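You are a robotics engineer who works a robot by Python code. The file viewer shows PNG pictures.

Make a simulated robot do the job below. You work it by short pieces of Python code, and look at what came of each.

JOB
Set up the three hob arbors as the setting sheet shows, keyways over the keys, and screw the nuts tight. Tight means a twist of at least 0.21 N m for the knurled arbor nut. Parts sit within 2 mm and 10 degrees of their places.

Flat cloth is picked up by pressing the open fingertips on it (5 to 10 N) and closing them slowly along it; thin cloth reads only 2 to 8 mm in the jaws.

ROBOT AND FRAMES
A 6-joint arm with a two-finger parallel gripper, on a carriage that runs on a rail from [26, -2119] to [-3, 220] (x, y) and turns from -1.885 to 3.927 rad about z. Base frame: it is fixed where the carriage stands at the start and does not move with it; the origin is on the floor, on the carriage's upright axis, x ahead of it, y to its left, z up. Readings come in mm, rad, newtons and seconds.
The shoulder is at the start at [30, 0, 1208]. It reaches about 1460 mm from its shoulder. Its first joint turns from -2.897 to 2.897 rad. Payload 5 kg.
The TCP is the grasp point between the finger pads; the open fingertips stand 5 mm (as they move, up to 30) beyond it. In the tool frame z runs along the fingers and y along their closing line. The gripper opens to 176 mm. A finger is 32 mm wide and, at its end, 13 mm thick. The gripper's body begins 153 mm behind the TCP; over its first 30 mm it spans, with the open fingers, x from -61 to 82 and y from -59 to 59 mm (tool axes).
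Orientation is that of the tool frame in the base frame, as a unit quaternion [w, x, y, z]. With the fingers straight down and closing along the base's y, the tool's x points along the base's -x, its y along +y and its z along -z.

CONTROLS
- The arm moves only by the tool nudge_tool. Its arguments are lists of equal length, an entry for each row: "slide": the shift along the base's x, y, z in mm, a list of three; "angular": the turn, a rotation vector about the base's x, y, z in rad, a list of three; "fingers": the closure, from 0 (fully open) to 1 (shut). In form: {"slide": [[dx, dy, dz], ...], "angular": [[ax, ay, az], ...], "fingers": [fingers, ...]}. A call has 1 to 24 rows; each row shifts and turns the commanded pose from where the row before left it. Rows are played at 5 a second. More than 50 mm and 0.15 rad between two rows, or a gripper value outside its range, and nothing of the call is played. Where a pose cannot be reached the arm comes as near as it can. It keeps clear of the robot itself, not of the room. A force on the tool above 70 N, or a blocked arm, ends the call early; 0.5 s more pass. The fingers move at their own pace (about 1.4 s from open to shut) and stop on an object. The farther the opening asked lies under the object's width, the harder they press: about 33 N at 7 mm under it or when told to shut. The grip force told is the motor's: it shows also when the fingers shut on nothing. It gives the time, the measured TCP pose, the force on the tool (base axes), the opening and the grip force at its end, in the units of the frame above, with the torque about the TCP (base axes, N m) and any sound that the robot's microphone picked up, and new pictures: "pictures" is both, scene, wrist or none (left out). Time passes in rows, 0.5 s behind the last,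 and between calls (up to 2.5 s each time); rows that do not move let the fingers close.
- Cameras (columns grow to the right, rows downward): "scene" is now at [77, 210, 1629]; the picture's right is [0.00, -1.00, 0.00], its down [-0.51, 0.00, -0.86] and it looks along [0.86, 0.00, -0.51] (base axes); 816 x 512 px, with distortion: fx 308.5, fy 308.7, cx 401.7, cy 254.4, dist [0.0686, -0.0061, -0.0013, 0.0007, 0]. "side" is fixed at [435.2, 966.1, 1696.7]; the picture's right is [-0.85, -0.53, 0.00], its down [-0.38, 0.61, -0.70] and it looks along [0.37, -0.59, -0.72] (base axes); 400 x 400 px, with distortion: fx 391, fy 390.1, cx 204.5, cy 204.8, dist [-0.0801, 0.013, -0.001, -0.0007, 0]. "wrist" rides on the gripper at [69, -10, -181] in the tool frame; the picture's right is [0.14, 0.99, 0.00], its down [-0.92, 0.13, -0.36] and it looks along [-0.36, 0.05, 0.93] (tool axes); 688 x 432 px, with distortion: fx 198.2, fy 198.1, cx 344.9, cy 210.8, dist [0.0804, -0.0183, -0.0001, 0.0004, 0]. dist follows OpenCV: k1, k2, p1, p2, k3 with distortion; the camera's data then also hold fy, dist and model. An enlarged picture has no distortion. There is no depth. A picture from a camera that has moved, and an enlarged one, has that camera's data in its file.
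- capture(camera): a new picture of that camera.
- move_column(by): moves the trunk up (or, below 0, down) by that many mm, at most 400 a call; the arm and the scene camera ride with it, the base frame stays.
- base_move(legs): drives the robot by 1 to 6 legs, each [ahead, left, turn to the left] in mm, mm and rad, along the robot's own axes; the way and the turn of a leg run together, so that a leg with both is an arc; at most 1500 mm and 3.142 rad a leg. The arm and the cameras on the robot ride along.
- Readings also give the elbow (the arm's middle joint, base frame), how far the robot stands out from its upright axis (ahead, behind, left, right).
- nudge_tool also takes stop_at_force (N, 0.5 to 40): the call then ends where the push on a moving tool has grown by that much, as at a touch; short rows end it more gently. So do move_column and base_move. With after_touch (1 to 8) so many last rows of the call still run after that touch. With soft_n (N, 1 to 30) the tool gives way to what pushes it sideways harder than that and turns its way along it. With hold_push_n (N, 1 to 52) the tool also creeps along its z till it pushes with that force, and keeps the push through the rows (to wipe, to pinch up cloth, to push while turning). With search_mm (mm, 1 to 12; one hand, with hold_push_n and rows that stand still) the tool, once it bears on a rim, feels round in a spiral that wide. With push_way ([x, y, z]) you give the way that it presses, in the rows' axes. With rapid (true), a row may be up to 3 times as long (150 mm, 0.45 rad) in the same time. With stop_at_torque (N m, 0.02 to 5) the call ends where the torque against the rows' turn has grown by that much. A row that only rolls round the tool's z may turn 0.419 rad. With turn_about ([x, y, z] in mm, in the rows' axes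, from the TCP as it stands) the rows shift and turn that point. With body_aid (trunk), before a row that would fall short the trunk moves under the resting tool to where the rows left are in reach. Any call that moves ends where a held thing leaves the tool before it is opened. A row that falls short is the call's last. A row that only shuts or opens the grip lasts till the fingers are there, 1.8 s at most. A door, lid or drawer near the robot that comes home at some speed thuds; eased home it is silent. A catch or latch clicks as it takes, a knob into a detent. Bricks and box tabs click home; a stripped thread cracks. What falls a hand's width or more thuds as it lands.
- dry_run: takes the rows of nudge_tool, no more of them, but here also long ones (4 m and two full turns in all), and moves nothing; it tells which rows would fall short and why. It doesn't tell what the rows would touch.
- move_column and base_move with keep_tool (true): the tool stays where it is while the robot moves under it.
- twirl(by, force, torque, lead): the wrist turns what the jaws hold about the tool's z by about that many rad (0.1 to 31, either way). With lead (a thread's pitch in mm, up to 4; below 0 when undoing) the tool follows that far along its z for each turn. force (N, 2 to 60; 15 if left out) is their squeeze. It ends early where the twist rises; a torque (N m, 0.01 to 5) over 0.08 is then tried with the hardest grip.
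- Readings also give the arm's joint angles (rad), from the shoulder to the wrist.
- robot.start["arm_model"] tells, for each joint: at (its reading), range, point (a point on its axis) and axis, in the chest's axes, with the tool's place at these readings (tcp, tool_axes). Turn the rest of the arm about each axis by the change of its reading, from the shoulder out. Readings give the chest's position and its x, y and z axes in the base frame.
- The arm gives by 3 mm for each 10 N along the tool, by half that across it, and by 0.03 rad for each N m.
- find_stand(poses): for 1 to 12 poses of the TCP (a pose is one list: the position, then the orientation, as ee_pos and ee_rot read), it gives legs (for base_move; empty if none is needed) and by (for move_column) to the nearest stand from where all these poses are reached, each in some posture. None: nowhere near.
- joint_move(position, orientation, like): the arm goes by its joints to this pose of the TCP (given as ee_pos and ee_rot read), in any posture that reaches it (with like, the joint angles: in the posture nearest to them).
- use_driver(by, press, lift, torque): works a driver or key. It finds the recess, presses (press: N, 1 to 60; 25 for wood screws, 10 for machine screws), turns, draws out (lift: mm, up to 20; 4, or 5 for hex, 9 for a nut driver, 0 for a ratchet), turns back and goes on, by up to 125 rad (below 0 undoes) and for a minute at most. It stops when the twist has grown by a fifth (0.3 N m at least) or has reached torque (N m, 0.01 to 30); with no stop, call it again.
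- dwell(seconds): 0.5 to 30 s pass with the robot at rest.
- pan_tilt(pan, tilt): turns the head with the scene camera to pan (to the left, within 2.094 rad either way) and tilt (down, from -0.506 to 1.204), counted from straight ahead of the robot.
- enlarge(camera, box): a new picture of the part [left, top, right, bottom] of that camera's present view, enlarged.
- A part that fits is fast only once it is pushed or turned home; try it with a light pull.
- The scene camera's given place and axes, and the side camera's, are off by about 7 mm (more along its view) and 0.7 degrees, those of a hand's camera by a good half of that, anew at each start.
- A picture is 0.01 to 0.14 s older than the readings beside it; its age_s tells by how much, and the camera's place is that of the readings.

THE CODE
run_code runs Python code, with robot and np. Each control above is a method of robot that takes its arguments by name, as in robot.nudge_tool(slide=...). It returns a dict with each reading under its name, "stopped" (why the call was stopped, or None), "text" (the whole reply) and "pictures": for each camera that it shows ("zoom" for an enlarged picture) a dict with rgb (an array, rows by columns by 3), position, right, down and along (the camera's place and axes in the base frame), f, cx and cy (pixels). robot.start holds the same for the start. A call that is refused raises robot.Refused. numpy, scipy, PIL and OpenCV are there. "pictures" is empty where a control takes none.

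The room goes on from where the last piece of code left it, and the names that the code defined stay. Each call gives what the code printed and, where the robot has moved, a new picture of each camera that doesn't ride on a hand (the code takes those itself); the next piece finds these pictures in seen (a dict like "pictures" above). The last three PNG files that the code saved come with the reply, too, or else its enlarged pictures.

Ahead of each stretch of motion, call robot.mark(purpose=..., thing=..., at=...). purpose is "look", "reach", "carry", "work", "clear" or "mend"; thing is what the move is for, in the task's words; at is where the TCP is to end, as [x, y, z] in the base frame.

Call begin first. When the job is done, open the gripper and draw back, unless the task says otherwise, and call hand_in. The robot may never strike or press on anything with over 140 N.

Request:
begin()

```text
The code runs in /workdir/runs/start0.
clock: 0.0
ee_pos: [522.3, 418.6, 1232.7]
ee_rot: [-0.001, 0.0, 1.0, 0.0]
ft_force: [-0.2, 0.5, -0.6]
moment: [0.01, 0.0, 0.01]
gripper_width: 176.0
finger_force: 0.1
joint angles: [-0.705, 0.314, 0.0, 1.899, 0.0, 0.929, 0.705]
elbow: [213.9, 158.2, 1811.8]
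trunk travel left (down, up): [-175.0, 175.0]
robot x, y, heading: [1.3, 0.8, -0.007]
stands out: [594.0, 247.0, 539.0, 2351.0]
chest position: [-0.2, 0.2, 1207.9]
chest axes: [[1.0, 0.0, 0.0], [0.0, 1.0, 0.0], [0.0, 0.0, 1.0]]
head pan, tilt: [0.0, 0.541]
at 0 s; pictures: scene, side
```

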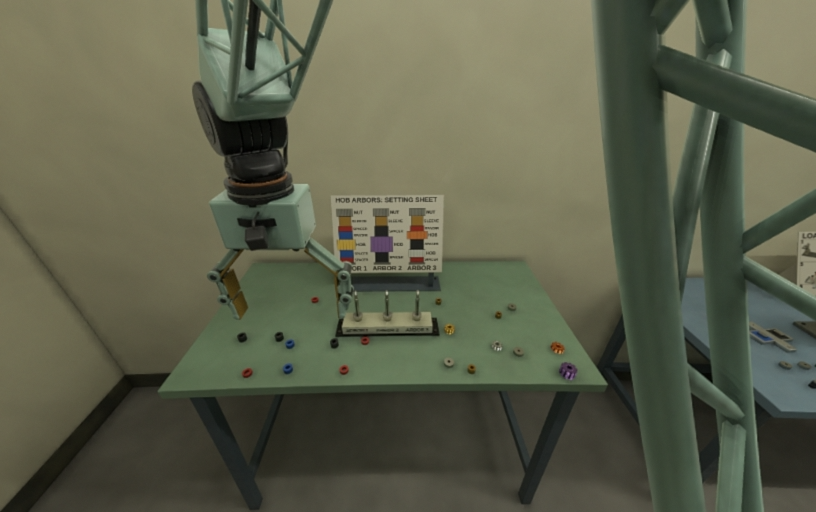

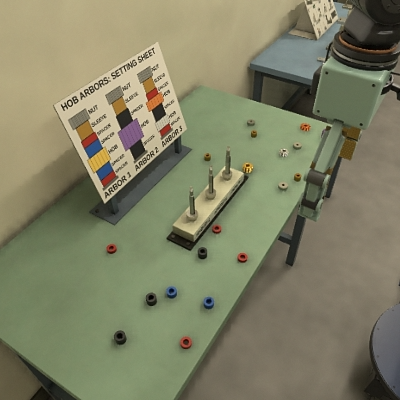

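```python
print(robot.start.keys())
print(robot.start['arm_model'])
r=robot.enlarge(camera='scene', box=[320,185,456,280])
print(r['text'])
print({k:(v if k!='rgb' else v.shape) for k,v in r['pictures']['zoom'].items()})
r2=robot.enlarge(camera='side', box=[45,35,205,210])
r3=robot.enlarge(camera='scene', box=[320,270,456,350])
```

```text
dict_keys(['stopped', 'text', 'clock', 'ee_pos', 'ee_rot', 'ft_force', 'moment', 'gripper_width', 'finger_force', 'joint angles', 'elbow', 'trunk travel left (down, up)', 'robot x, y, heading', 'stands out', 'chest position', 'chest axes', 'head pan, tilt', 'pictures', 'arm_model'])
{'at': [-0.70441, 0.31468, 0.0, 1.89874, 0.0, 0.92817, 0.70441], 'range': [[-2.86234, 2.86234], [-1.46608, 2.05949], [0.0, 0.0], [0.03491, 2.56563], [-2.86234, 2.86234], [-2.00713, 2.00713], [-3.00197, 3.00197]], 'point': [[30.0, 0.0, -178.0], [30.0, 0.0, 0.0], [76.0, 39.1, 185.3], [215.8, 157.9, 603.8], [328.2, 253.4, 549.6], [523.3, 419.3, 357.9], [523.3, 419.3, 287.9]], 'axis': [[0.0, 0.0, -1.0], [-0.6476, 0.762, 0.0], [0.0, 0.0, 0.0], [-0.6476, 0.762, 0.0], [0.61, 0.5185, -0.5992], [-0.6476, 0.762, 0.0], [0.0, 0.0, -1.0]], 'slides': [False, False, False, False, False, False, False], 'tcp': [523.3, 419.3, 24.9], 'tool_axes': [[-1.0, -0.0001, 0.0], [-0.0001, 1.0, 0.0], [0.0, 0.0, -1.0]]}
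5.39 times; it has an f, cx and cy of its own
{'position': array([  77.,  210., 1629.]), 'right': array([ 0., -1.,  0.]), 'down': array([-0.5143,  0.    , -0.8576]), 'along': array([ 0.8576,  0.    , -0.5143]), 'f': 1661.7, 'cx': 481.2, 'cy': 372.0, 'age_s': 0.024, 'rgb': (510, 816, 3)}
at 0 s; pictures: 002_zoom.png, 003_zoom.png, 004_zoom.png
```

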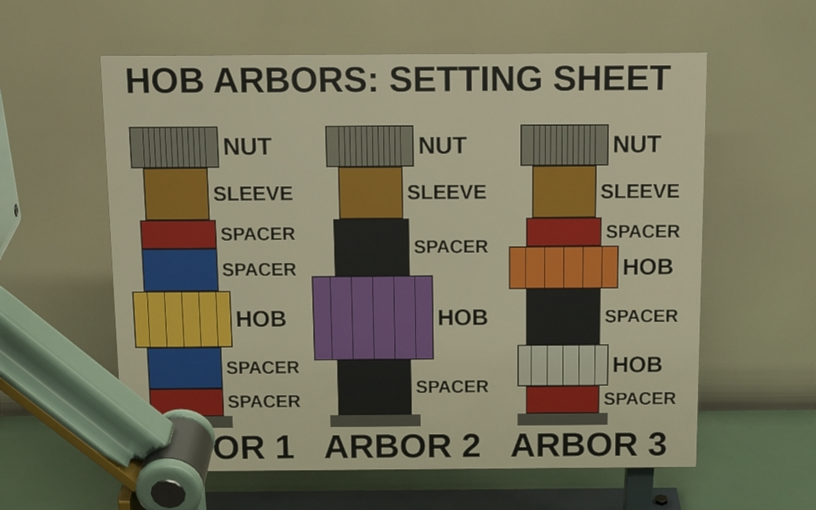

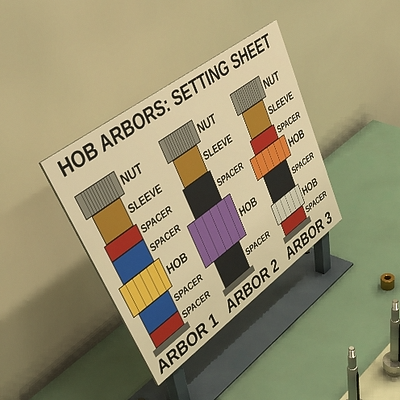

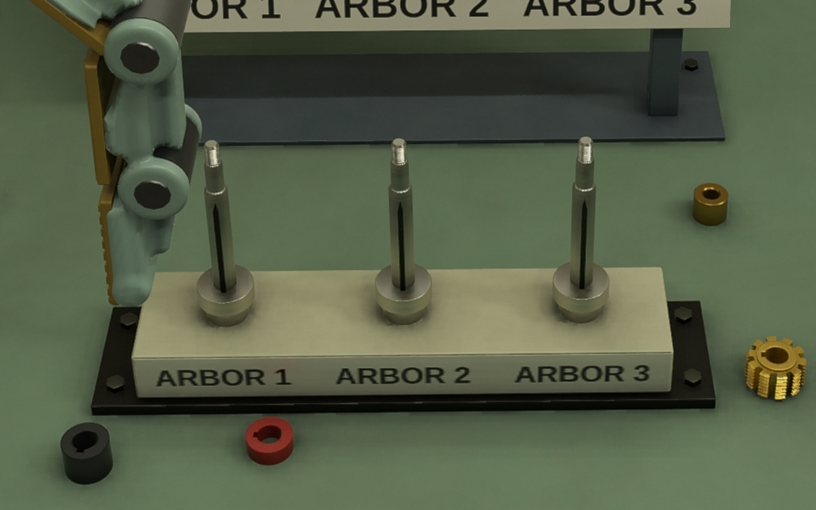

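```python
import cv2, pickle, os
from PIL import Image
Z={}
def zoom(cam, box, name=None):
    r=robot.enlarge(camera=cam, box=box)
    p=r['pictures']['zoom']
    if name: Z[name]=p
    return p
p=zoom('scene',[225,310,361,395],'sL')
p=zoom('scene',[425,290,561,375],'sR1')
p=zoom('scene',[455,315,591,400],'sR2')
print(os.getcwd(), os.listdir('.'))
```

```text
/workdir/runs/start0 ['now.json', '.link', '.new', '.mark', '.shown', 'printed.txt', 'pics']
at 0 s; pictures: 005_zoom.png, 006_zoom.png, 007_zoom.png
```

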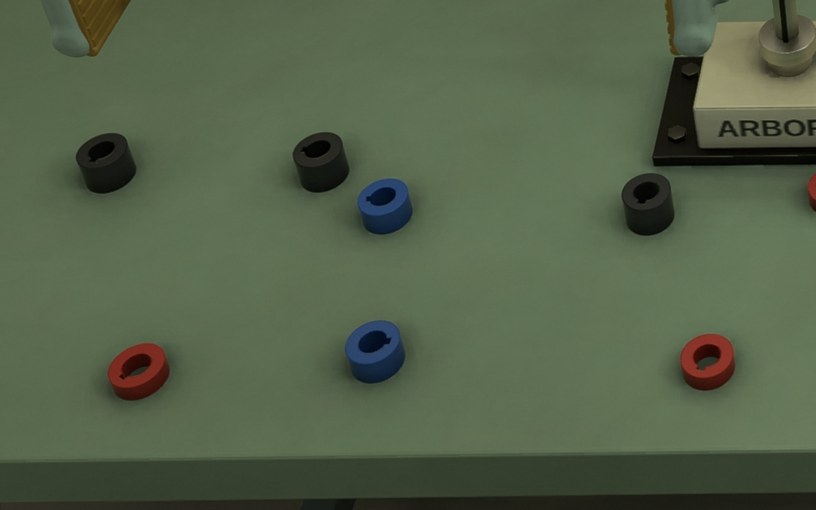

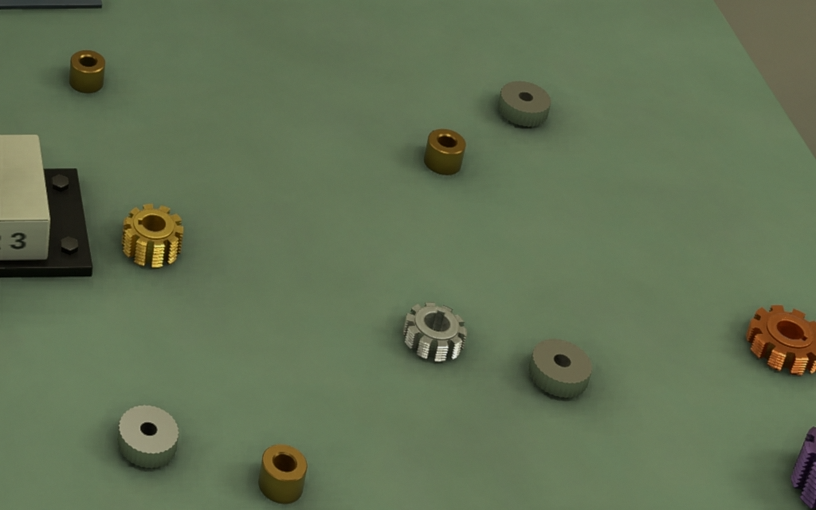

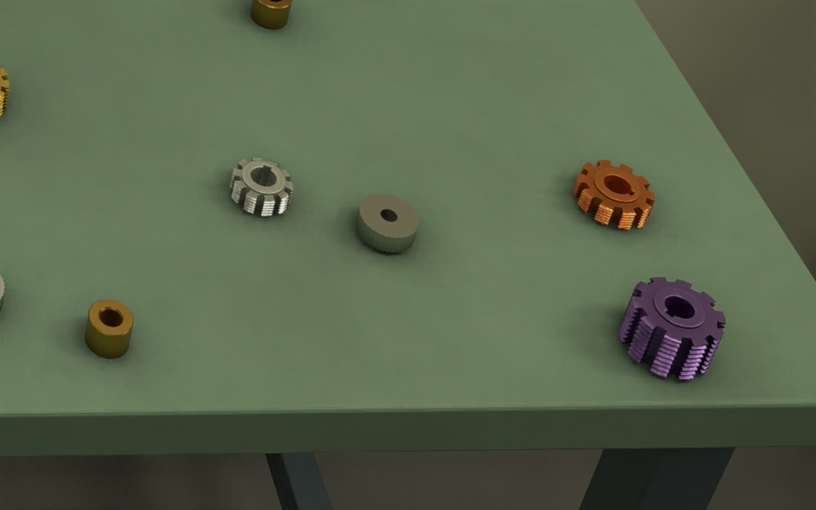

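```python
w=robot.capture(camera='wrist')
print(w['text'])
print({k:(v if k!='rgb' else v.shape) for k,v in w['pictures']['wrist'].items()})
W0=w['pictures']['wrist']
S0=robot.start['pictures']['scene']; D0=robot.start['pictures']['side']
print({k:(v if k!='rgb' else v.shape) for k,v in S0.items()})
print({k:(v if k!='rgb' else v.shape) for k,v in D0.items()})
def save(img,name,s=1):
    if s!=1: img=cv2.resize(img,None,fx=s,fy=s,interpolation=cv2.INTER_CUBIC)
    Image.fromarray(img).save(name)
save(W0['rgb'],'w0.png',1.5)
p=zoom('side',[170,140,260,250],'dA')
save(p['rgb'],'dA.png',2)
p=zoom('scene',[340,280,436,340],'sA')
save(p['rgb'],'sA.png',1.5)
```

```text
taken
{'position': array([ 455. ,  408.4, 1414.5]), 'right': array([-1.393e-01,  9.903e-01,  4.000e-04]), 'down': array([0.9232, 0.1297, 0.362 ]), 'along': array([ 0.3585,  0.0507, -0.9322]), 'f': 198.2, 'cx': 344.9, 'cy': 210.8, 'fy': 198.1, 'dist': array([ 0.0804, -0.0183, -0.0001,  0.0004,  0.    ]), 'model': 'radial', 'age_s': 0.017, 'rgb': (432, 688, 3)}
{'position': array([  77.,  210., 1629.]), 'right': array([ 0., -1.,  0.]), 'down': array([-0.5143,  0.    , -0.8576]), 'along': array([ 0.8576,  0.    , -0.5143]), 'f': 308.5, 'cx': 401.7, 'cy': 254.4, 'fy': 308.7, 'dist': array([ 0.0686, -0.0061, -0.0013,  0.0007,  0.    ]), 'model': 'radial', 'age_s': 0.024, 'rgb': (512, 816, 3)}
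{'position': array([ 435.2,  966.1, 1696.7]), 'right': array([-0.8491, -0.5282,  0.    ]), 'down': array([-0.3788,  0.609 , -0.6969]), 'along': array([ 0.3681, -0.5917, -0.7172]), 'f': 391.0, 'cx': 204.5, 'cy': 204.8, 'fy': 390.1, 'dist': array([-0.0801,  0.013 , -0.001 , -0.0007,  0.    ]), 'model': 'radial', 'age_s': 0.03, 'rgb': (400, 400, 3)}
at 0 s; pictures: w0.png, dA.png, sA.png
```

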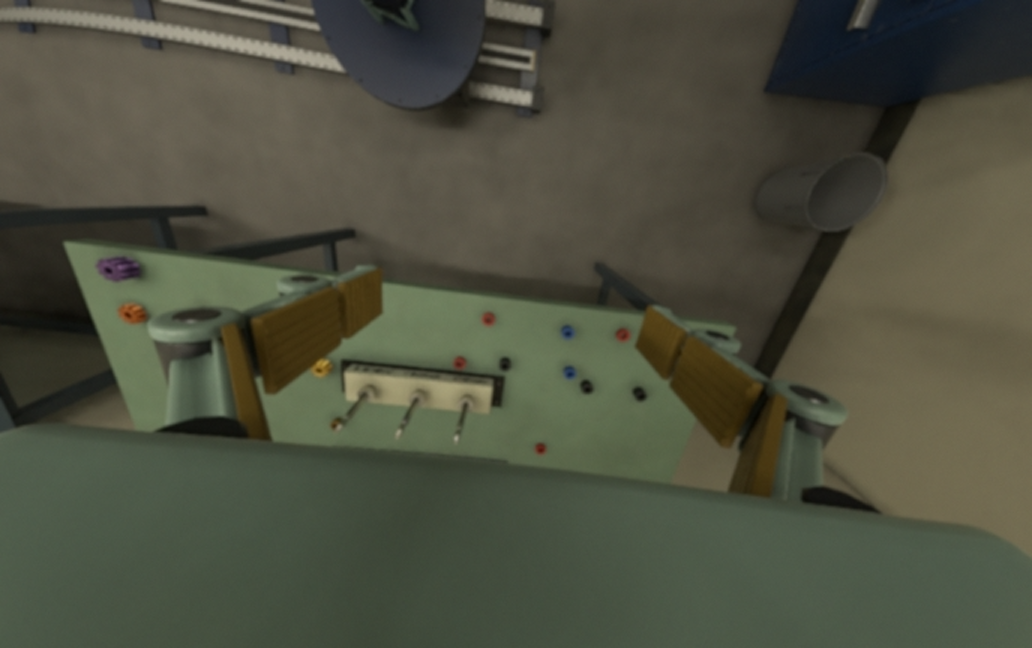

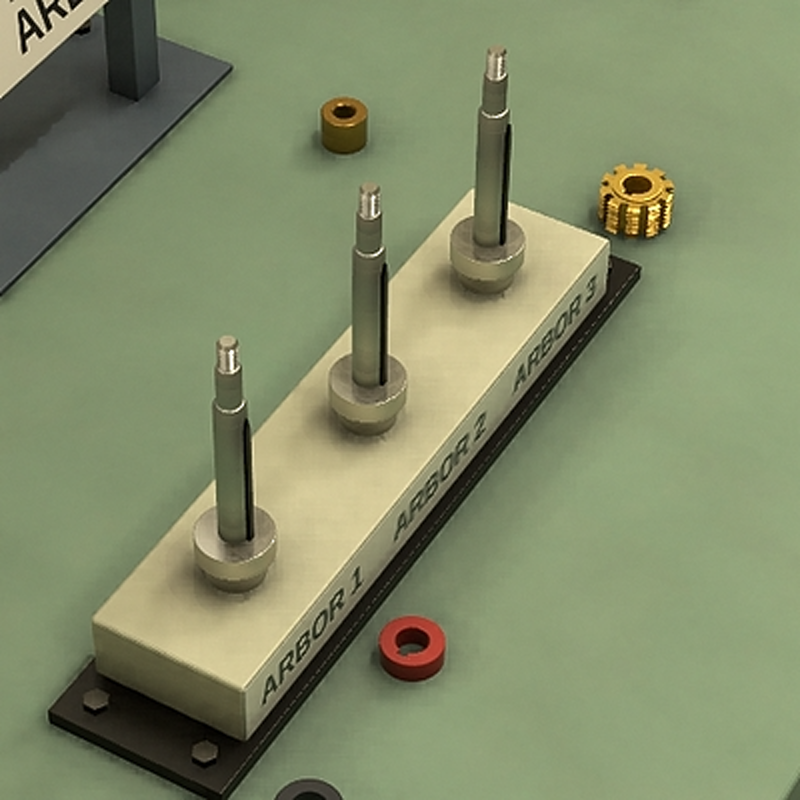

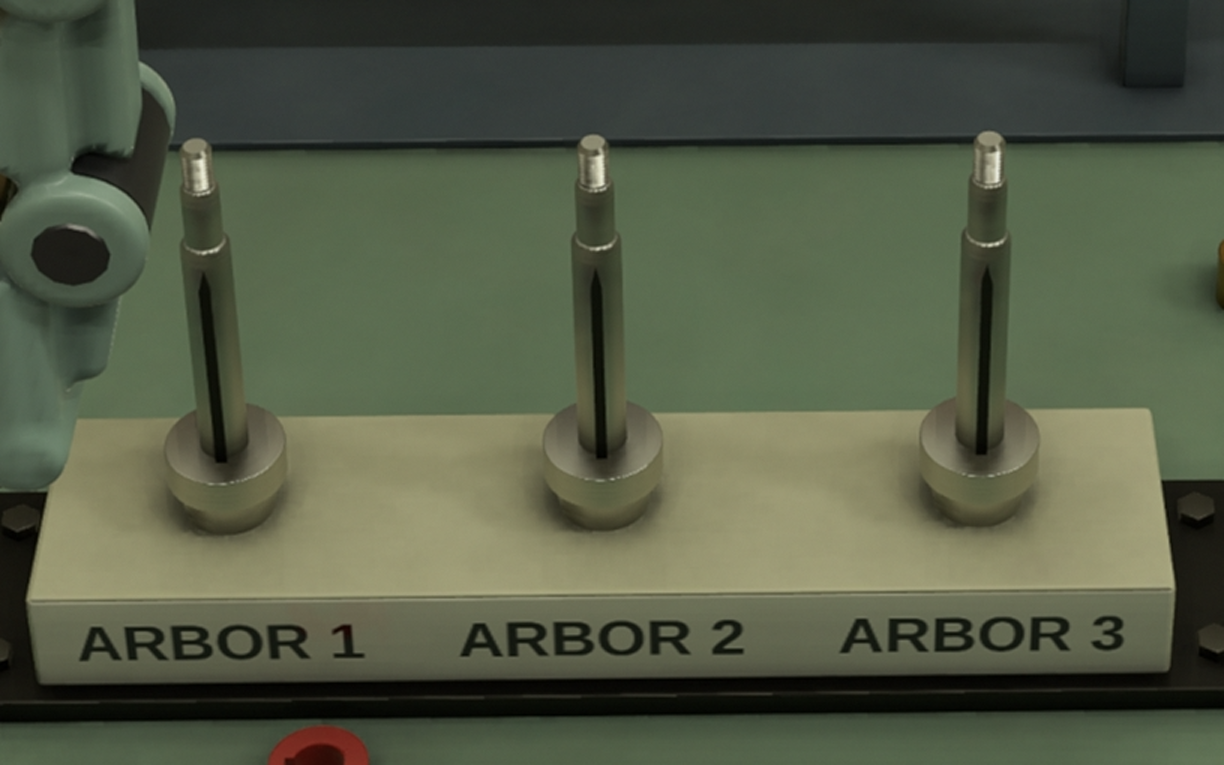

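```python
from scipy.spatial.transform import Rotation as Rot
from scipy.optimize import least_squares
def camR(p): return np.array([p['right'],p['down'],p['along']])  # world->cam
def proj(p,X):
    X=np.atleast_2d(np.array(X,float))
    c=(X-p['position'])@camR(p).T
    x=c[:,0]/c[:,2]; y=c[:,1]/c[:,2]
    if 'dist' in p:
        k1,k2,p1,p2,k3=p['dist']; r2=x*x+y*y; s=1+k1*r2+k2*r2**2+k3*r2**3
        x,y=x*s+2*p1*x*y+p2*(r2+2*x*x), y*s+p1*(r2+2*y*y)+2*p2*x*y
    return np.stack([p['f']*x+p['cx'],p.get('fy',p['f'])*y+p['cy']],1)
def ray(p,uv):
    u,v=uv
    if 'dist' in p:
        K=np.array([[p['f'],0,p['cx']],[0,p['fy'],p['cy']],[0,0,1]])
        x,y=cv2.undistortPoints(np.array([[[u,v]]],float),K,np.array(p['dist']))[0,0]
    else:
        x=(u-p['cx'])/p['f']; y=(v-p['cy'])/p['f']
    d=camR(p).T@np.array([x,y,1.]); return d/np.linalg.norm(d)
def onz(p,uv,z):
    d=ray(p,uv); return p['position']+d*(z-p['position'][2])/d[2]
def tri(obs):
    A=np.zeros((3,3)); b=np.zeros(3)
    for p,uv in obs:
        d=ray(p,uv); M=np.eye(3)-np.outer(d,d); A+=M; b+=M@p['position']
    X=np.linalg.solve(A,b)
    return X,[np.linalg.norm(np.cross(X-p['position'],ray(p,uv))) for p,uv in obs]
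for nm,a,b in [('t1',(197,146),(228,342)),('t2',(593,142),(370,188)),('t3',(990,138),(497,51)),('c1',(226,445),(236,535)),('blockcorner',(28,600),(246,689)),('blockcorner2',(1173,590),(610,239))]:
    print(nm,tri([(Z['sA'],np.array(a)/1.5),(Z['dA'],np.array(b)/2)]))
p=zoom('side',[95,230,255,360],'dL'); save(p['rgb'],'dL.png',2)
p=zoom('side',[225,105,325,205],'dR'); save(p['rgb'],'dR.png',2)
p=zoom('wrist',[205,190,445,310],'wA'); save(p['rgb'],'wA.png',1.5)
```

```text
t1 (array([ 855.1331152 ,  360.37905343, 1016.22950945]), [np.float64(8.527231403917176), np.float64(8.527231403916982)])
t2 (array([ 856.14938352,  261.49110206, 1016.38461676]), [np.float64(8.743265619425763), np.float64(8.743265619425896)])
t3 (array([ 857.37547732,  162.3090592 , 1016.14330151]), [np.float64(9.1746066251601), np.float64(9.174606625160072)])
c1 (array([854.63066047, 360.83372198, 917.30970985]), [np.float64(9.208746926830152), np.float64(9.208746926830017)])
blockcorner (array([819.35044434, 409.00549533, 897.03841113]), [np.float64(8.707896048311227), np.float64(8.707896048311213)])
blockcorner2 (array([823.26380881, 113.37261157, 896.41974583]), [np.float64(8.835106387956602), np.float64(8.83510638795683)])
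at 0 s; pictures: dL.png, dR.png, wA.png
```

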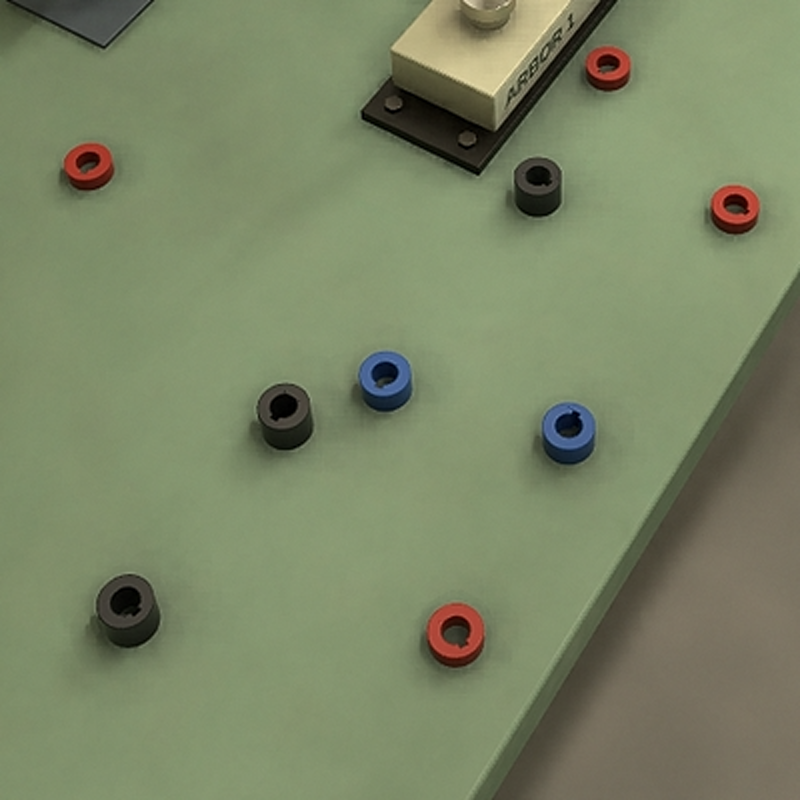

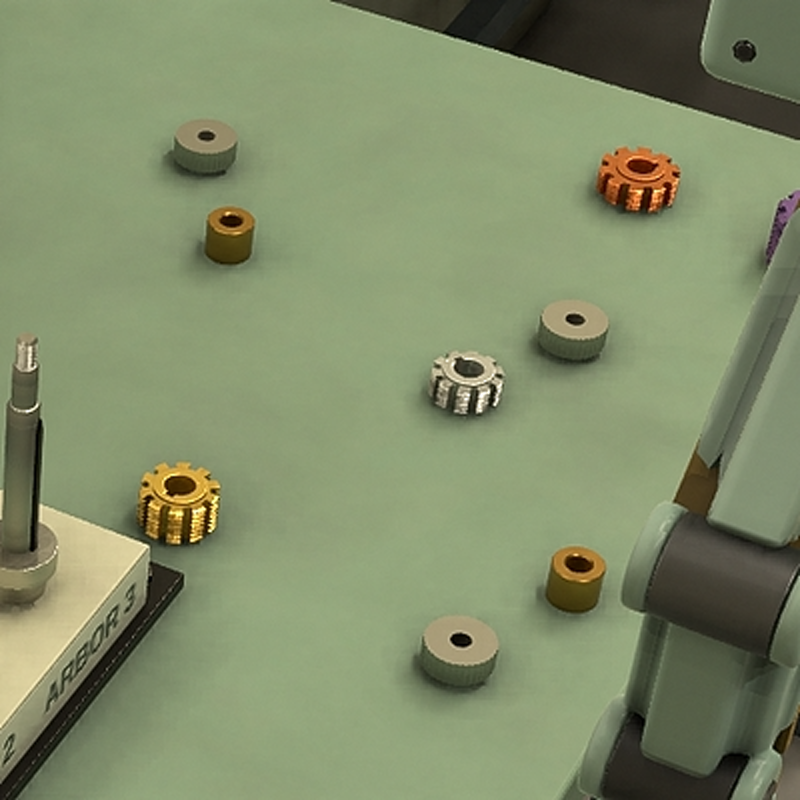

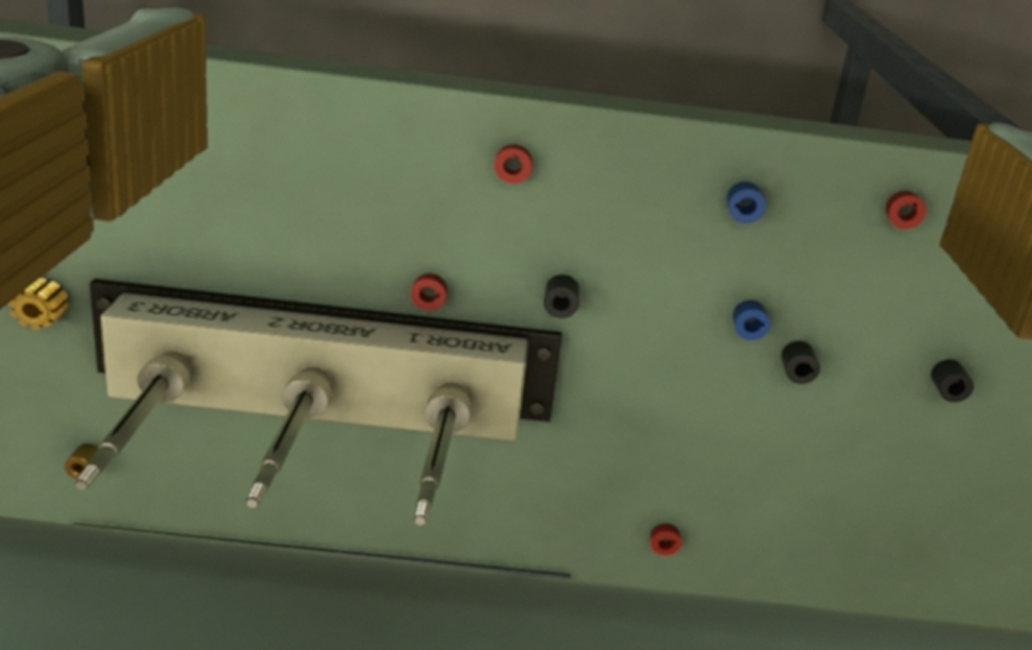

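```python
Z['sB']=r3['pictures']['zoom']
p=zoom('scene',[270,270,406,355],'sD')
p=zoom('wrist',[35,150,195,250],'wP'); 
def q2R(q): return Rot.from_quat([q[1],q[2],q[3],q[0]]).as_matrix()
for k in Z: Z[k]['cam']={'s':'scene','d':'side','w':'wrist'}[k[0]]
print(robot.start['ee_pos'],robot.start['ee_rot'])
Rt=q2R(robot.start['ee_rot']); print(Rt.T@(W0['position']-np.array(robot.start['ee_pos'])), camR(W0)@Rt)
```

```text
[522.3, 418.6, 1232.7] [-0.001, 0.0, 1.0, 0.0]
[  67.66346504  -10.2        -181.66503653] [[ 1.39300521e-01  9.90300000e-01 -1.21399479e-04]
 [-9.22474154e-01  1.29700000e-01 -3.63845674e-01]
 [-3.60363681e-01  5.07000000e-02  9.31481136e-01]]
at 0 s; pictures: 014_zoom.png, 015_zoom.png
```

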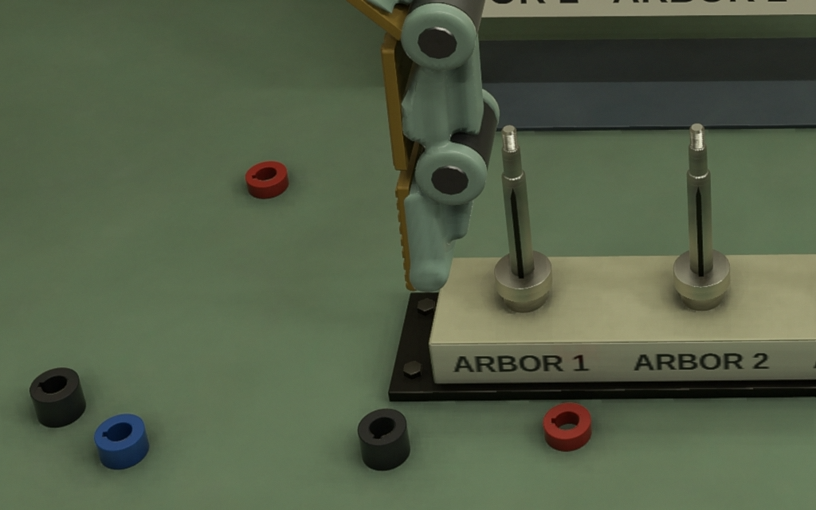

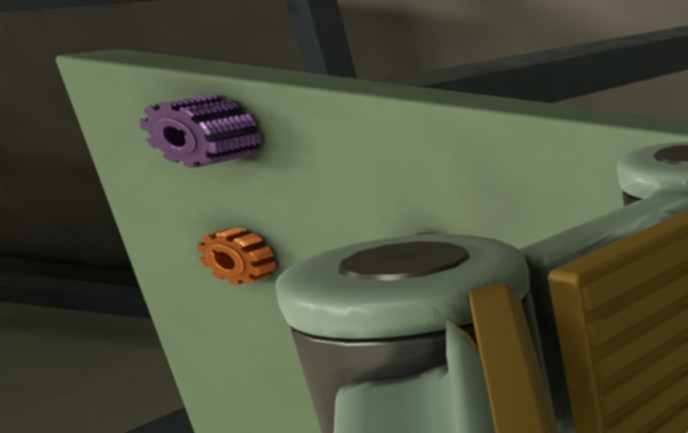

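```python
OBS=[] # (pic, name, uv, sigma_px)
def add(pic,s,d,sig=1.0):
    for k,v in d.items(): OBS.append((Z[pic],k,np.array(v,float)/s,sig))
add('sL',1,dict(kA=(102,150),kB=(317,148),bA=(382,195),kC=(646,188),rA=(136,364),bB=(373,341),rB=(707,355)))
add('sD',1,dict(rD=(267,173),rC=(568,420)))
add('sA',1.5,dict(t1=(196,145),t2=(593,141),t3=(990,137),B1=(28,600),B2=(1173,590),B3=(1150,409)))
add('dA',2,dict(t1=(228,342),t2=(370,188),t3=(497,51),B1=(246,689),B2=(610,239),B3=(474,189),B4=(93,622),sA=(344,111),Y=(636,184),rC=(412,640)))
add('dL',2,dict(rD=(88,161),rC=(608,62),kC=(538,173),rB=(735,204),bA=(385,372),kB=(283,404),bB=(569,424),kA=(126,599),rA=(456,628)))
add('wA',1.5,dict(rB=(513,164),bB=(746,204),rA=(906,211),rC=(429,294),kC=(563,302),bA=(752,324),kB=(803,368),kA=(955,387),rD=(666,542),Y=(33,310),t1=(420,520),t2=(252,502),t3=(82,484),B4=(515,439),B3=(108,397)))
add('wP',1,dict(P=(175,136),O=(224,260)),1.5)
add('sR1',1,dict(sA=(88,61),nA=(525,96),sB=(447,141),Y=(153,222),Wh=(437,322),nB=(562,361),nC=(149,429),sC=(285,462)))
add('sR2',1,dict(Wh=(263,176),nB=(389,215),O=(618,184),P=(679,307),sC=(111,317)))
add('dR',2,dict(nA=(206,136),sB=(231,220),O=(641,165),nB=(575,319),Wh=(467,367),Y=(180,484),sC=(578,563),nC=(460,639)))
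CE={c:np.zeros(6) for c in ['scene','side','wrist']}
def fix(p,e=None):
    if e is None: e=CE[p['cam']]
    R=camR(p); q=dict(p)
    q['position']=p['position']+R.T@e[:3]
    R2=Rot.from_rotvec(e[3:]).as_matrix()@R
    q['right'],q['down'],q['along']=R2
    return q
def grp(n):
    return n[0] if n[0] in 'rbksntB' and len(n)==2 else n
def bundle(extra=None):
    names=sorted({o[1] for o in OBS}); groups=sorted({grp(n) for n in names})
    X0={n:tri([(fix(o[0]),o[2]) for o in OBS if o[1]==n])[0] for n in names}
    x0=np.concatenate([CE['scene'],CE['side'],CE['wrist']]+[X0[n][:2] for n in names]+[[np.mean([X0[n][2] for n in names if grp(n)==g]) for g in groups]])
    def unpack(x):
        ce=dict(scene=x[:6],side=x[6:12],wrist=x[12:18])
        zz=dict(zip(groups,x[18+2*len(names):]))
        return ce,{n:np.array([x[18+2*i],x[19+2*i],zz[grp(n)]]) for i,n in enumerate(names)}
    def res(x):
        ce,X=unpack(x); r=[]
        cache={}
        for p,n,uv,s in OBS:
            if id(p) not in cache: cache[id(p)]=fix(p,ce[p['cam']])
            r+=list((proj(cache[id(p)],X[n])[0]-uv)/s)
        for c,k in [('scene',1),('side',1),('wrist',.55)]:
            r+=list(ce[c][:3]/(np.array([4,4,6])*k))+list(ce[c][3:]/(0.008*k))
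        if extra: r+=extra(ce,X)
        return np.array(r)
    s=least_squares(res,x0,x_scale='jac')
    ce,X=unpack(s.x); CE.update(ce)
    cov=np.linalg.inv(s.jac.T@s.jac)
    return X,s,np.sqrt(np.diag(cov))
X,s,sd=bundle()
np.set_printoptions(precision=3,suppress=True,linewidth=160)
print(CE, np.sqrt(np.mean(s.fun**2)))
for n in X: print(n,X[n].round(1))
print(sd)
```

```text
{'scene': array([ 0.045,  3.699,  3.523,  0.011, -0.001, -0.003]), 'side': array([-1.003, -0.446, -1.638, -0.002,  0.005, -0.005]), 'wrist': array([-0.184,  0.265, -2.064,  0.001, -0.   ,  0.001])} 0.37240057333669174
B1 [825.4 406.8 882.8]
B2 [828.  108.7 882.8]
B3 [897.  109.2 882.8]
B4 [893.9 408.5 882.8]
O [ 770.1 -281.9  858.7]
P [ 679.4 -269.1  873.6]
Wh [777.1 -95.6 858. ]
Y [845.6  47.7 863.8]
bA [785.9 570.3 858.7]
bB [691.5 546.3 858.7]
kA [815.  731.9 863.8]
kB [815.5 614.1 863.8]
kC [785.1 428.  863.8]
nA [ 958.7 -198.1  857.4]
nB [ 750.8 -154.4  857.4]
nC [708.1  67.5 857.4]
rA [682.7 660.9 853.1]
rB [686.8 381.2 853.1]
rC [797.5 330.2 853.1]
rD [1007.   543.6  853.1]
sA [989.5  69.1 861. ]
sB [ 914.7 -137.5  861. ]
sC [684.8   3.9 861. ]
t1 [ 860.8  357.7 1004.7]
t2 [ 861.7  257.9 1004.7]
t3 [ 862.7  158.  1004.7]
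[3.009 2.779 3.836 0.003 0.004 0.002 3.292 2.967 4.363 0.002 0.003 0.003 1.938 1.959 2.61  0.003 0.003 0.003 4.25  2.743 4.486 3.895 4.958 4.005 4.756 2.886
 5.046 6.977 4.508 6.665 4.721 5.33  4.793 4.36  4.047 2.792 3.484 2.601 4.284 3.399 4.238 2.939 4.051 2.66  6.101 6.419 4.574 5.75  4.012 4.049 3.471 2.96
 3.473 2.579 4.151 2.892 5.606 3.167 5.888 4.496 5.604 5.829 3.889 4.427 4.272 2.755 4.348 3.056 4.456 3.52  5.148 5.754 5.602 5.617 5.422 5.261 5.277 5.542
 5.302 5.474 4.297]
at 0 s; pictures: none, as the robot has not moved
```

```python
def rect(p,C,half=22,res=8,R=None):
    # top view: image right = -y, image up = +x (as the robot sees it)
    n=int(2*half*res); a=(np.arange(n)+.5)/res-half
    U,V=np.meshgrid(a,a)
    ex,ey=(np.array([0,-1,0.]),np.array([-1,0,0.])) if R is None else R
    P=np.array(C)+U.reshape(-1,1)*ex+V.reshape(-1,1)*ey
    uv=proj(p,P).astype(np.float32)
    return cv2.remap(p['rgb'],uv[:,0].reshape(n,n),uv[:,1].reshape(n,n),cv2.INTER_CUBIC)
def zoom_at(cam,P,base,halfpx):
    uv=proj(fix(base),P)[0]; h,w=base['rgb'].shape[:2]
    b=[int(round(uv[0]-halfpx*w/h)),int(round(uv[1]-halfpx)),int(round(uv[0]+halfpx*w/h)),int(round(uv[1]+halfpx))]
    p=zoom(cam,b); p['cam']=cam; return p
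S0['cam']='scene'; D0['cam']='side'; W0['cam']='wrist'
parts=['rA','rB','rC','rD','bA','bB','kA','kB','kC','Y','Wh','O','P','sA','sB','sC','nA','nB','nC']
ZS={};ZD={}
for n in parts:
    ZS[n]=zoom_at('scene',X[n],S0,30)
    ZD[n]=zoom_at('side',X[n],D0,25)
def tile(ims,cols):
    h,w=ims[0].shape[:2]; rows=(len(ims)+cols-1)//cols
    o=np.zeros((rows*h,cols*w,3),np.uint8)
    for i,m in enumerate(ims): o[i//cols*h:(i//cols+1)*h,i%cols*w:(i%cols+1)*w]=m
    return o
def gam(im,g=0.6): return (255*(im/255.)**g).astype(np.uint8)
def lab(im,t):
    im=np.ascontiguousarray(im); cv2.putText(im,t,(3,14),0,.5,(255,255,255),1); return im
ims=[lab(gam(rect(fix(ZS[n]),X[n],22,6)),n) for n in parts]
save(tile(ims,5),'tops_s.png')
ims=[lab(gam(rect(fix(ZD[n]),X[n],22,6)),n) for n in parts]
save(tile(ims,5),'tops_d.png')
# arbor profile
pa=zoom_at('scene',X['t2']-[0,0,55],S0,30)
im=rect(fix(pa),X['t2']-[0,0,60],70,8,R=(np.array([0,-1,0.]),np.array([0,0,-1.])))
for z in range(880,1011,10):
    v=int((X['t2'][2]-60+70-z)*8); cv2.line(im,(380,v),(420,v),(255,255,0),1); cv2.putText(im,str(z),(330,v+4),0,.5,(255,255,0),1)
save(im[:,300:820],'arb.png')
```

```text
at 0 s; pictures: tops_s.png, tops_d.png, arb.png
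```

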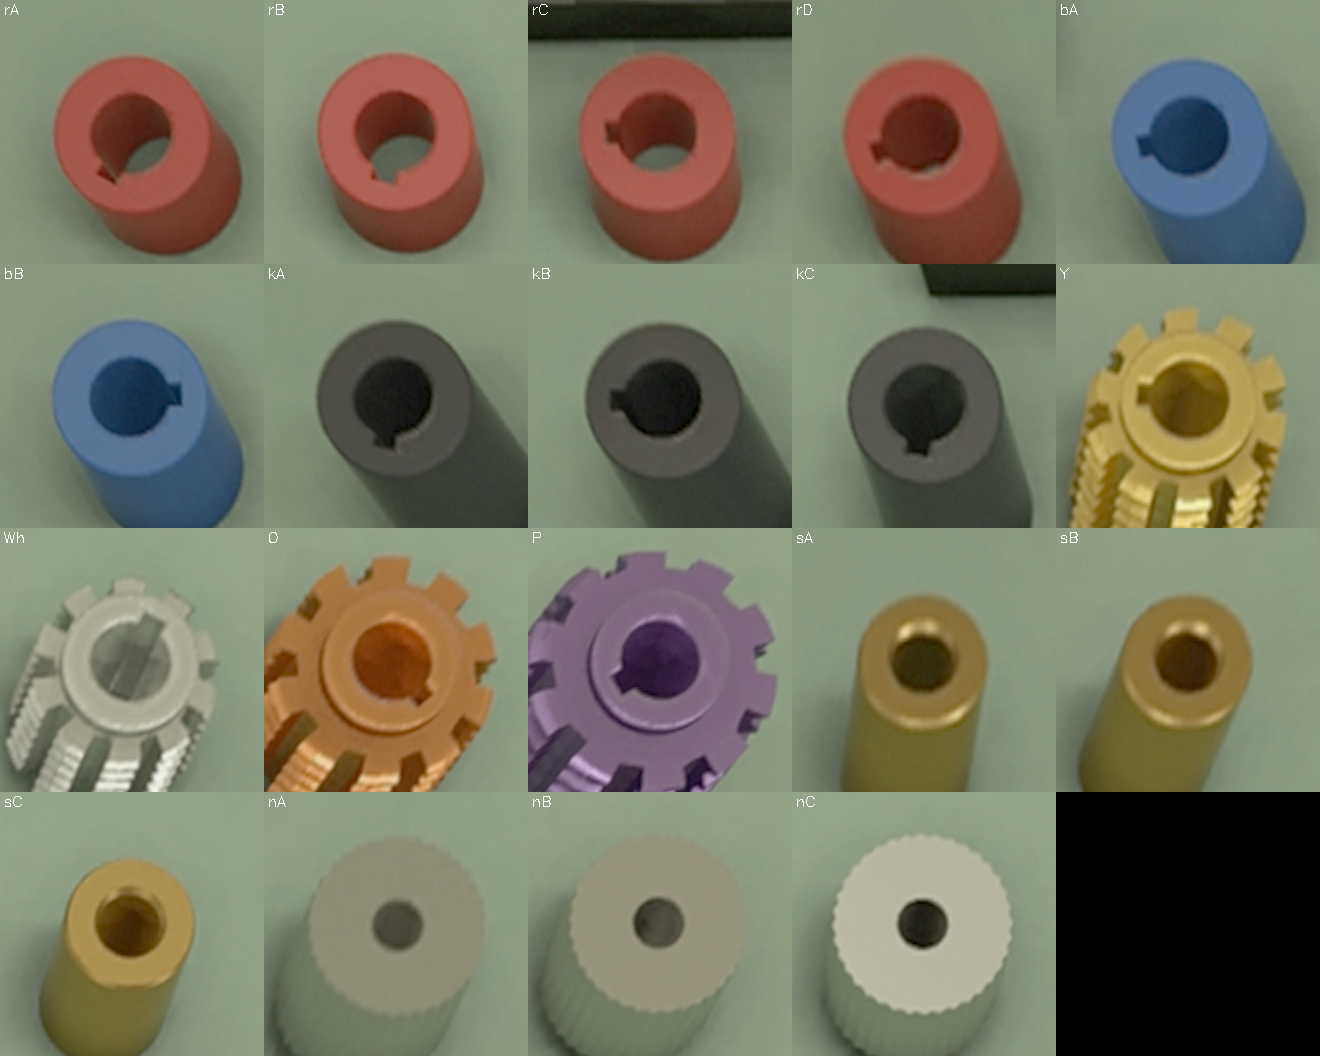

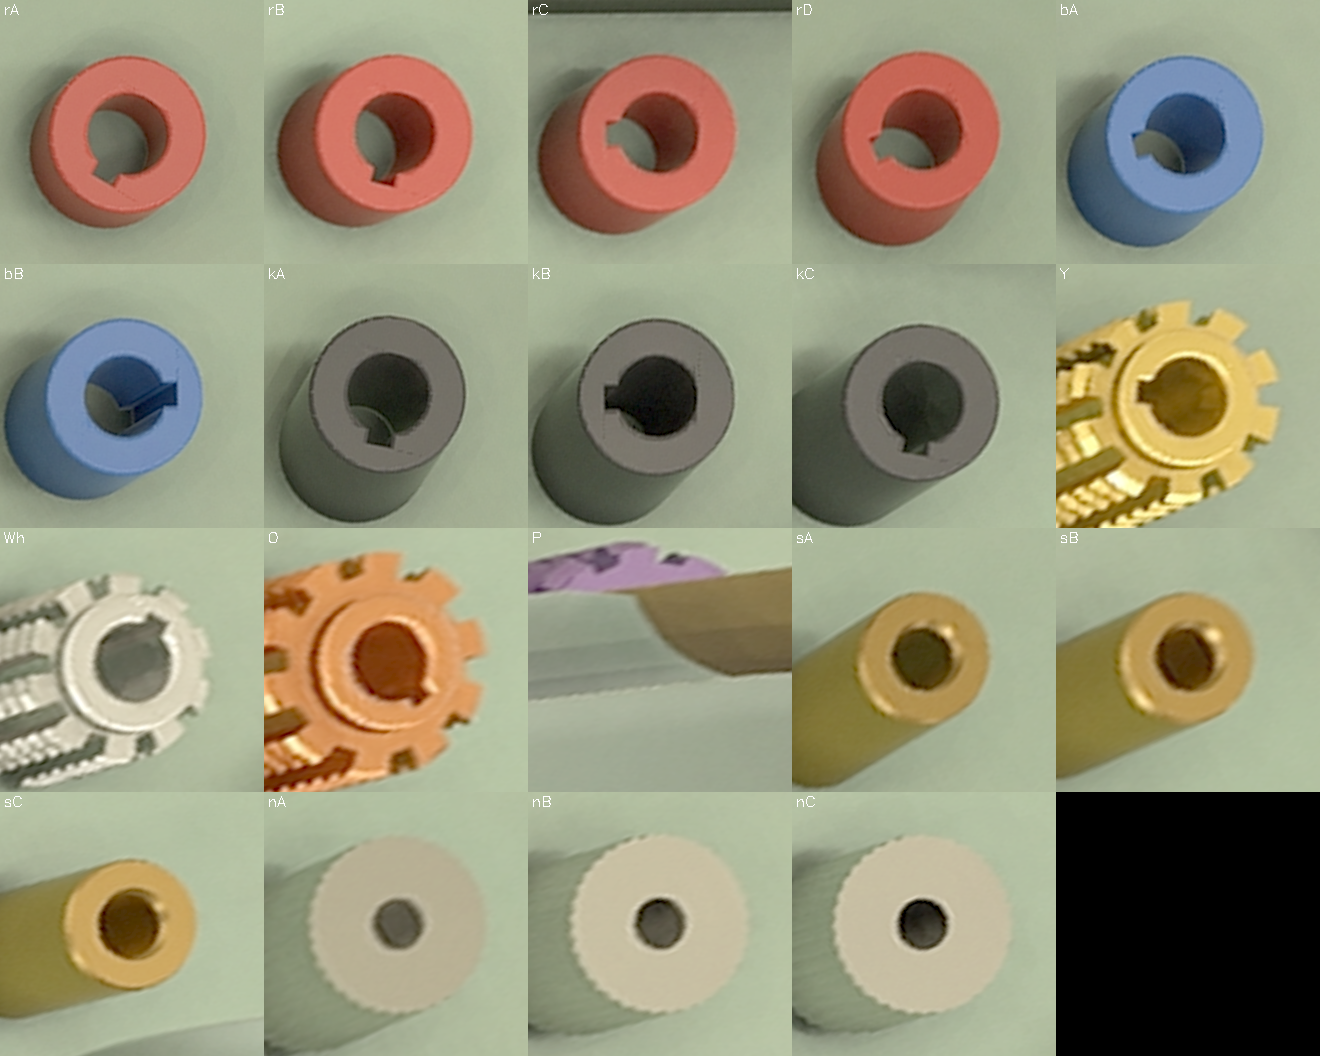

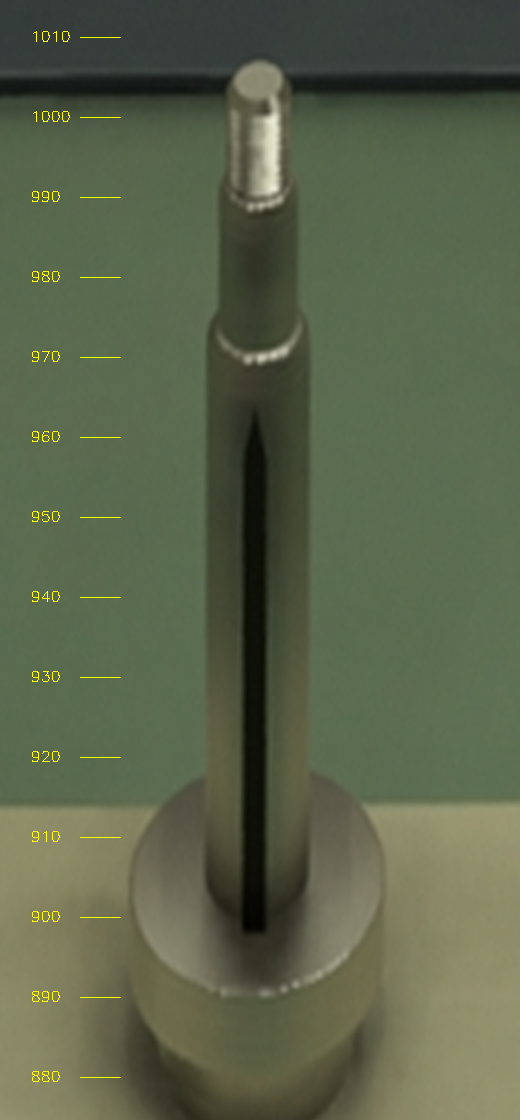

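```python
Z['sS']=r['pictures']['zoom']; Z['sS']['cam']='scene'; Z['dS']=r2['pictures']['zoom']; Z['dS']['cam']='side'
for nm,a,b in [('TL',(101,57),(40,163)),('TR',(707,53),(275,20)),('BR',(697,466),(342,219))]:
    print(nm,tri([(fix(Z['sS']),a),(fix(Z['dS']),b)]))
print('stand corner',onz(fix(Z['sB']),(724,139),846),onz(fix(Z['dA']),(233/2,68/2),846))
print('plate',[onz(fix(Z['sB']),uv,849).round(1) for uv in [(92,407),(715,399),(700,301)]])
from scipy.ndimage import map_coordinates, gaussian_filter
def samp(im,uv):
    return np.stack([map_coordinates(im[...,c],[uv[:,1],uv[:,0]],order=1,mode='nearest') for c in range(3)],1)
def outline(rb,kw=None,ro=None,n=72):
    # points and normals of bore, keyway, outer rim in the part's plane (keyway along +x)
    a=np.linspace(0,2*np.pi,n,endpoint=False); P=[];N=[]
    for t in a:
        c=np.array([np.cos(t),np.sin(t)])
        if not(kw and c[0]>0 and abs(c[1]*rb)<kw[0]/2+.3): P.append(rb*c);N.append(c)
        if ro: P.append(ro*c);N.append(c)
    if kw:
        for x in np.linspace(rb+.1,kw[1]-.3,8):
            for s in(-1,1): P.append([x,s*kw[0]/2]);N.append([0,s])
        for y in np.linspace(-kw[0]/2+.3,kw[0]/2-.3,8): P.append([kw[1],y]);N.append([1,0])
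    return np.array(P,float),np.array(N,float)
from scipy.optimize import minimize
def fitface(p,C,th,rb=6.65,kw=(3.8,8.6),ro=13,R=np.eye(3),freez=False,d=.3,span=0):
    im=cv2.GaussianBlur(gam(p['rgb']).astype(np.float32),(0,0),.8)
    P,N=outline(rb,kw,ro)
    def score(x):
        c,s=np.cos(x[2]),np.sin(x[2]); M=np.array([[c,s,0],[-s,c,0]])@R.T
        C2=np.array(C)+R@np.array([x[0],x[1],x[3] if freez else 0])
        a=samp(im,proj(p,C2+(P+d*N)@M)); b=samp(im,proj(p,C2+(P-d*N)@M))
        return -np.mean(np.sqrt(np.linalg.norm(a-b,axis=1)+1))
    best=np.array([0,0,th,0.])
    if span:
        g=np.arange(-span,span+.01,.4)
        best=min(([a,b,th,0.] for a in g for b in g),key=score); best=np.array(best)
    if kw: best=np.array(min(([best[0],best[1],th+t,0] for t in np.arange(-.3,.31,.02)),key=score))
    sim=np.vstack([best]+[best+v for v in np.diag([.3,.3,.04,1.5])])
    s=minimize(score,best,method='Nelder-Mead',options=dict(initial_simplex=sim,xatol=.005,fatol=1e-4))
    x=s.x
    return np.array(C)+R@np.array([x[0],x[1],x[3] if freez else 0]),x[2],-s.fun
TH0=dict(rA=149.8,rB=167.3,rC=89,rD=109.5,bA=102,bB=-86.6,kA=168.7,kB=92,kC=173.4,Y=84.4,Wh=-27.6,O=-138.9,P=121.5)
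TH={}
for n in TH0:
    ro=13 if n[0] in 'rbk' else None
    a=fitface(fix(ZS[n]),X[n],np.radians(TH0[n]),ro=ro,span=1.2); b=fitface(fix(ZD[n]),X[n],np.radians(TH0[n]),ro=ro,span=1.2)
    print(n,(a[0]-X[n])[:2],np.degrees(a[1]).round(1),(b[0]-X[n])[:2],np.degrees(b[1]).round(1))
    TH[n]=a[1] if n=='P' else (a[1]+b[1])/2
p=zoom('scene',[190,170,380,330],'sG'); save(p['rgb'],'g.png',1.3)
p=zoom('side',[280,40,400,230],'dG'); save(p['rgb'],'g2.png',2)
```

```text
TL (array([1172.93 ,  470.797, 1208.928]), [np.float64(1.1327965713441057), np.float64(1.1327965713445125)])
TR (array([1177.734,   50.885, 1208.377]), [np.float64(0.815877034723811), np.float64(0.8158770347238943)])
BR (array([1083.604,   50.042,  923.502]), [np.float64(0.3118637378994531), np.float64(0.3118637378995825)])
stand corner [1063.881   51.851  846.   ] [1063.539   52.78   846.   ]
plate [array([821.6, 432.3, 849. ]), array([826. ,  83.3, 849. ]), array([904.9,  83.9, 849. ])]
rA [-0.321  0.079] 150.3 [-0.337  0.562] 149.7
rB [0.14  0.152] 165.2 [-0.174  0.18 ] 166.5
rC [-0.046  0.468] 90.6 [-0.135  0.198] 89.8
rD [-0.443  0.542] 111.3 [0.373 0.32 ] 112.0
bA [-0.8   -0.258] 102.2 [-0.299  0.439] 102.5
bB [-0.237  0.387] -86.5 [-0.068  1.146] -87.5
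kA [-0.263  0.384] 168.9 [0.474 1.276] 168.7
kB [-0.592 -0.406] 91.8 [-0.004  0.486] 91.6
kC [-1.322 -0.149] 170.9 [-1.006  0.254] 171.6
Y [-0.591 -0.185] 83.9 [-0.209 -0.055] 83.4
Wh [-0.357  0.237] -29.3 [-0.488 -0.139] -30.0
O [-0.21   0.663] -139.5 [-0.31   1.115] -139.6
P [ 0.023 -0.104] 120.5 [1.357 5.711] 133.6
at 0 s; pictures: g.png, g2.png
```

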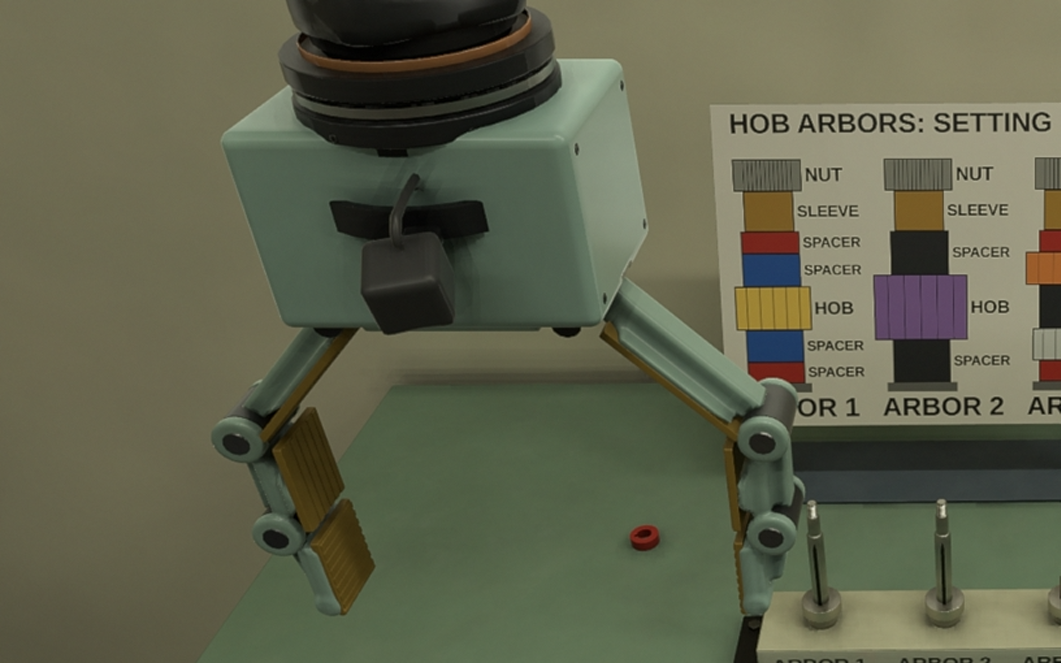

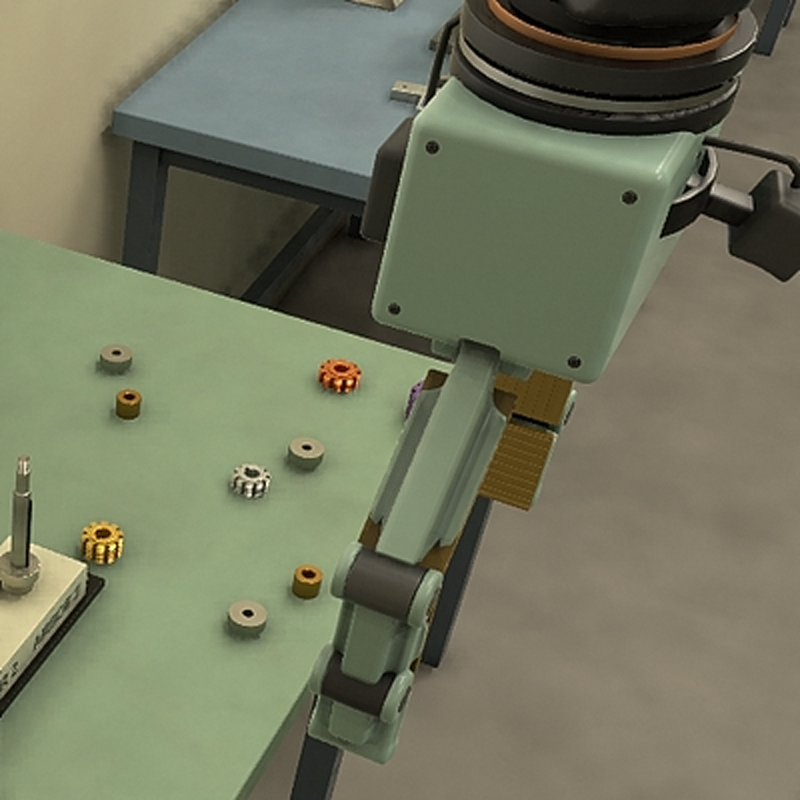

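```python
T0=np.array(robot.start['ee_pos'])
def onplane(p,uv,P0,nrm):
    d=ray(p,uv); return p['position']+d*((np.array(P0)-p['position'])@nrm)/(d@nrm)
g=fix(Z['sG'])
for nm,uv,dx in [('k1L',(237,438),-18),('k2L',(274,538),-18),('k1R',(762,443),-18),('k2R',(771,538),-18),('tipL',(341,614),-16),('tipLfar',(374,567),16),('tipR',(738,614),-16),('padtopR',(603,325),-16),('padendR',(735,437),-16),('bodyL',(283,323),-43),('bodyR',(600,326),-43)]:
    print(nm,(onplane(g,np.array(uv)/1.3,T0+[dx,0,0],np.array([1.,0,0]))-T0).round(1))
wa=fix(Z['wA'])
for nm,uv,y in [('a',(204,17),-88),('b',(207,149),-88),('c',(978,127),88),('d',(941,244),88)]:
    print(nm,(onplane(wa,np.array(uv)/1.5,T0+[0,y,0],np.array([0,1.,0]))-T0).round(1))
def dry(pts):
    cur=np.r_[T0,0]; sl=[];an=[]
    for q in pts:
        q=np.array(q,float); sl.append(list(q[:3]-cur[:3])); an.append([0,0,np.radians(q[3]-cur[3])]); cur=q
    return robot.dry_run(slide=sl,angular=an,fingers=[.7]*len(sl))['text']
print(dry([[687,381,875,0],[861,358,1060,90],[861,358,930,90],[815,732,875,0],[1007,543,875,-70]]))
print(dry([[680,-269,875,-60],[861,158,1060,0],[958,-198,875,0],[777,-95,875,90],[861,158,1060,-60]]))
```

```text
Traceback (most recent call last):
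  File "code9", line 4, in <module>
    g=fix(Z['sG'])
  File "code6", line 16, in fix
    if e is None: e=CE[p['cam']]
                       ~^^^^^^^
KeyError: 'cam'
at 0 s; pictures: none, as the robot has not moved
```

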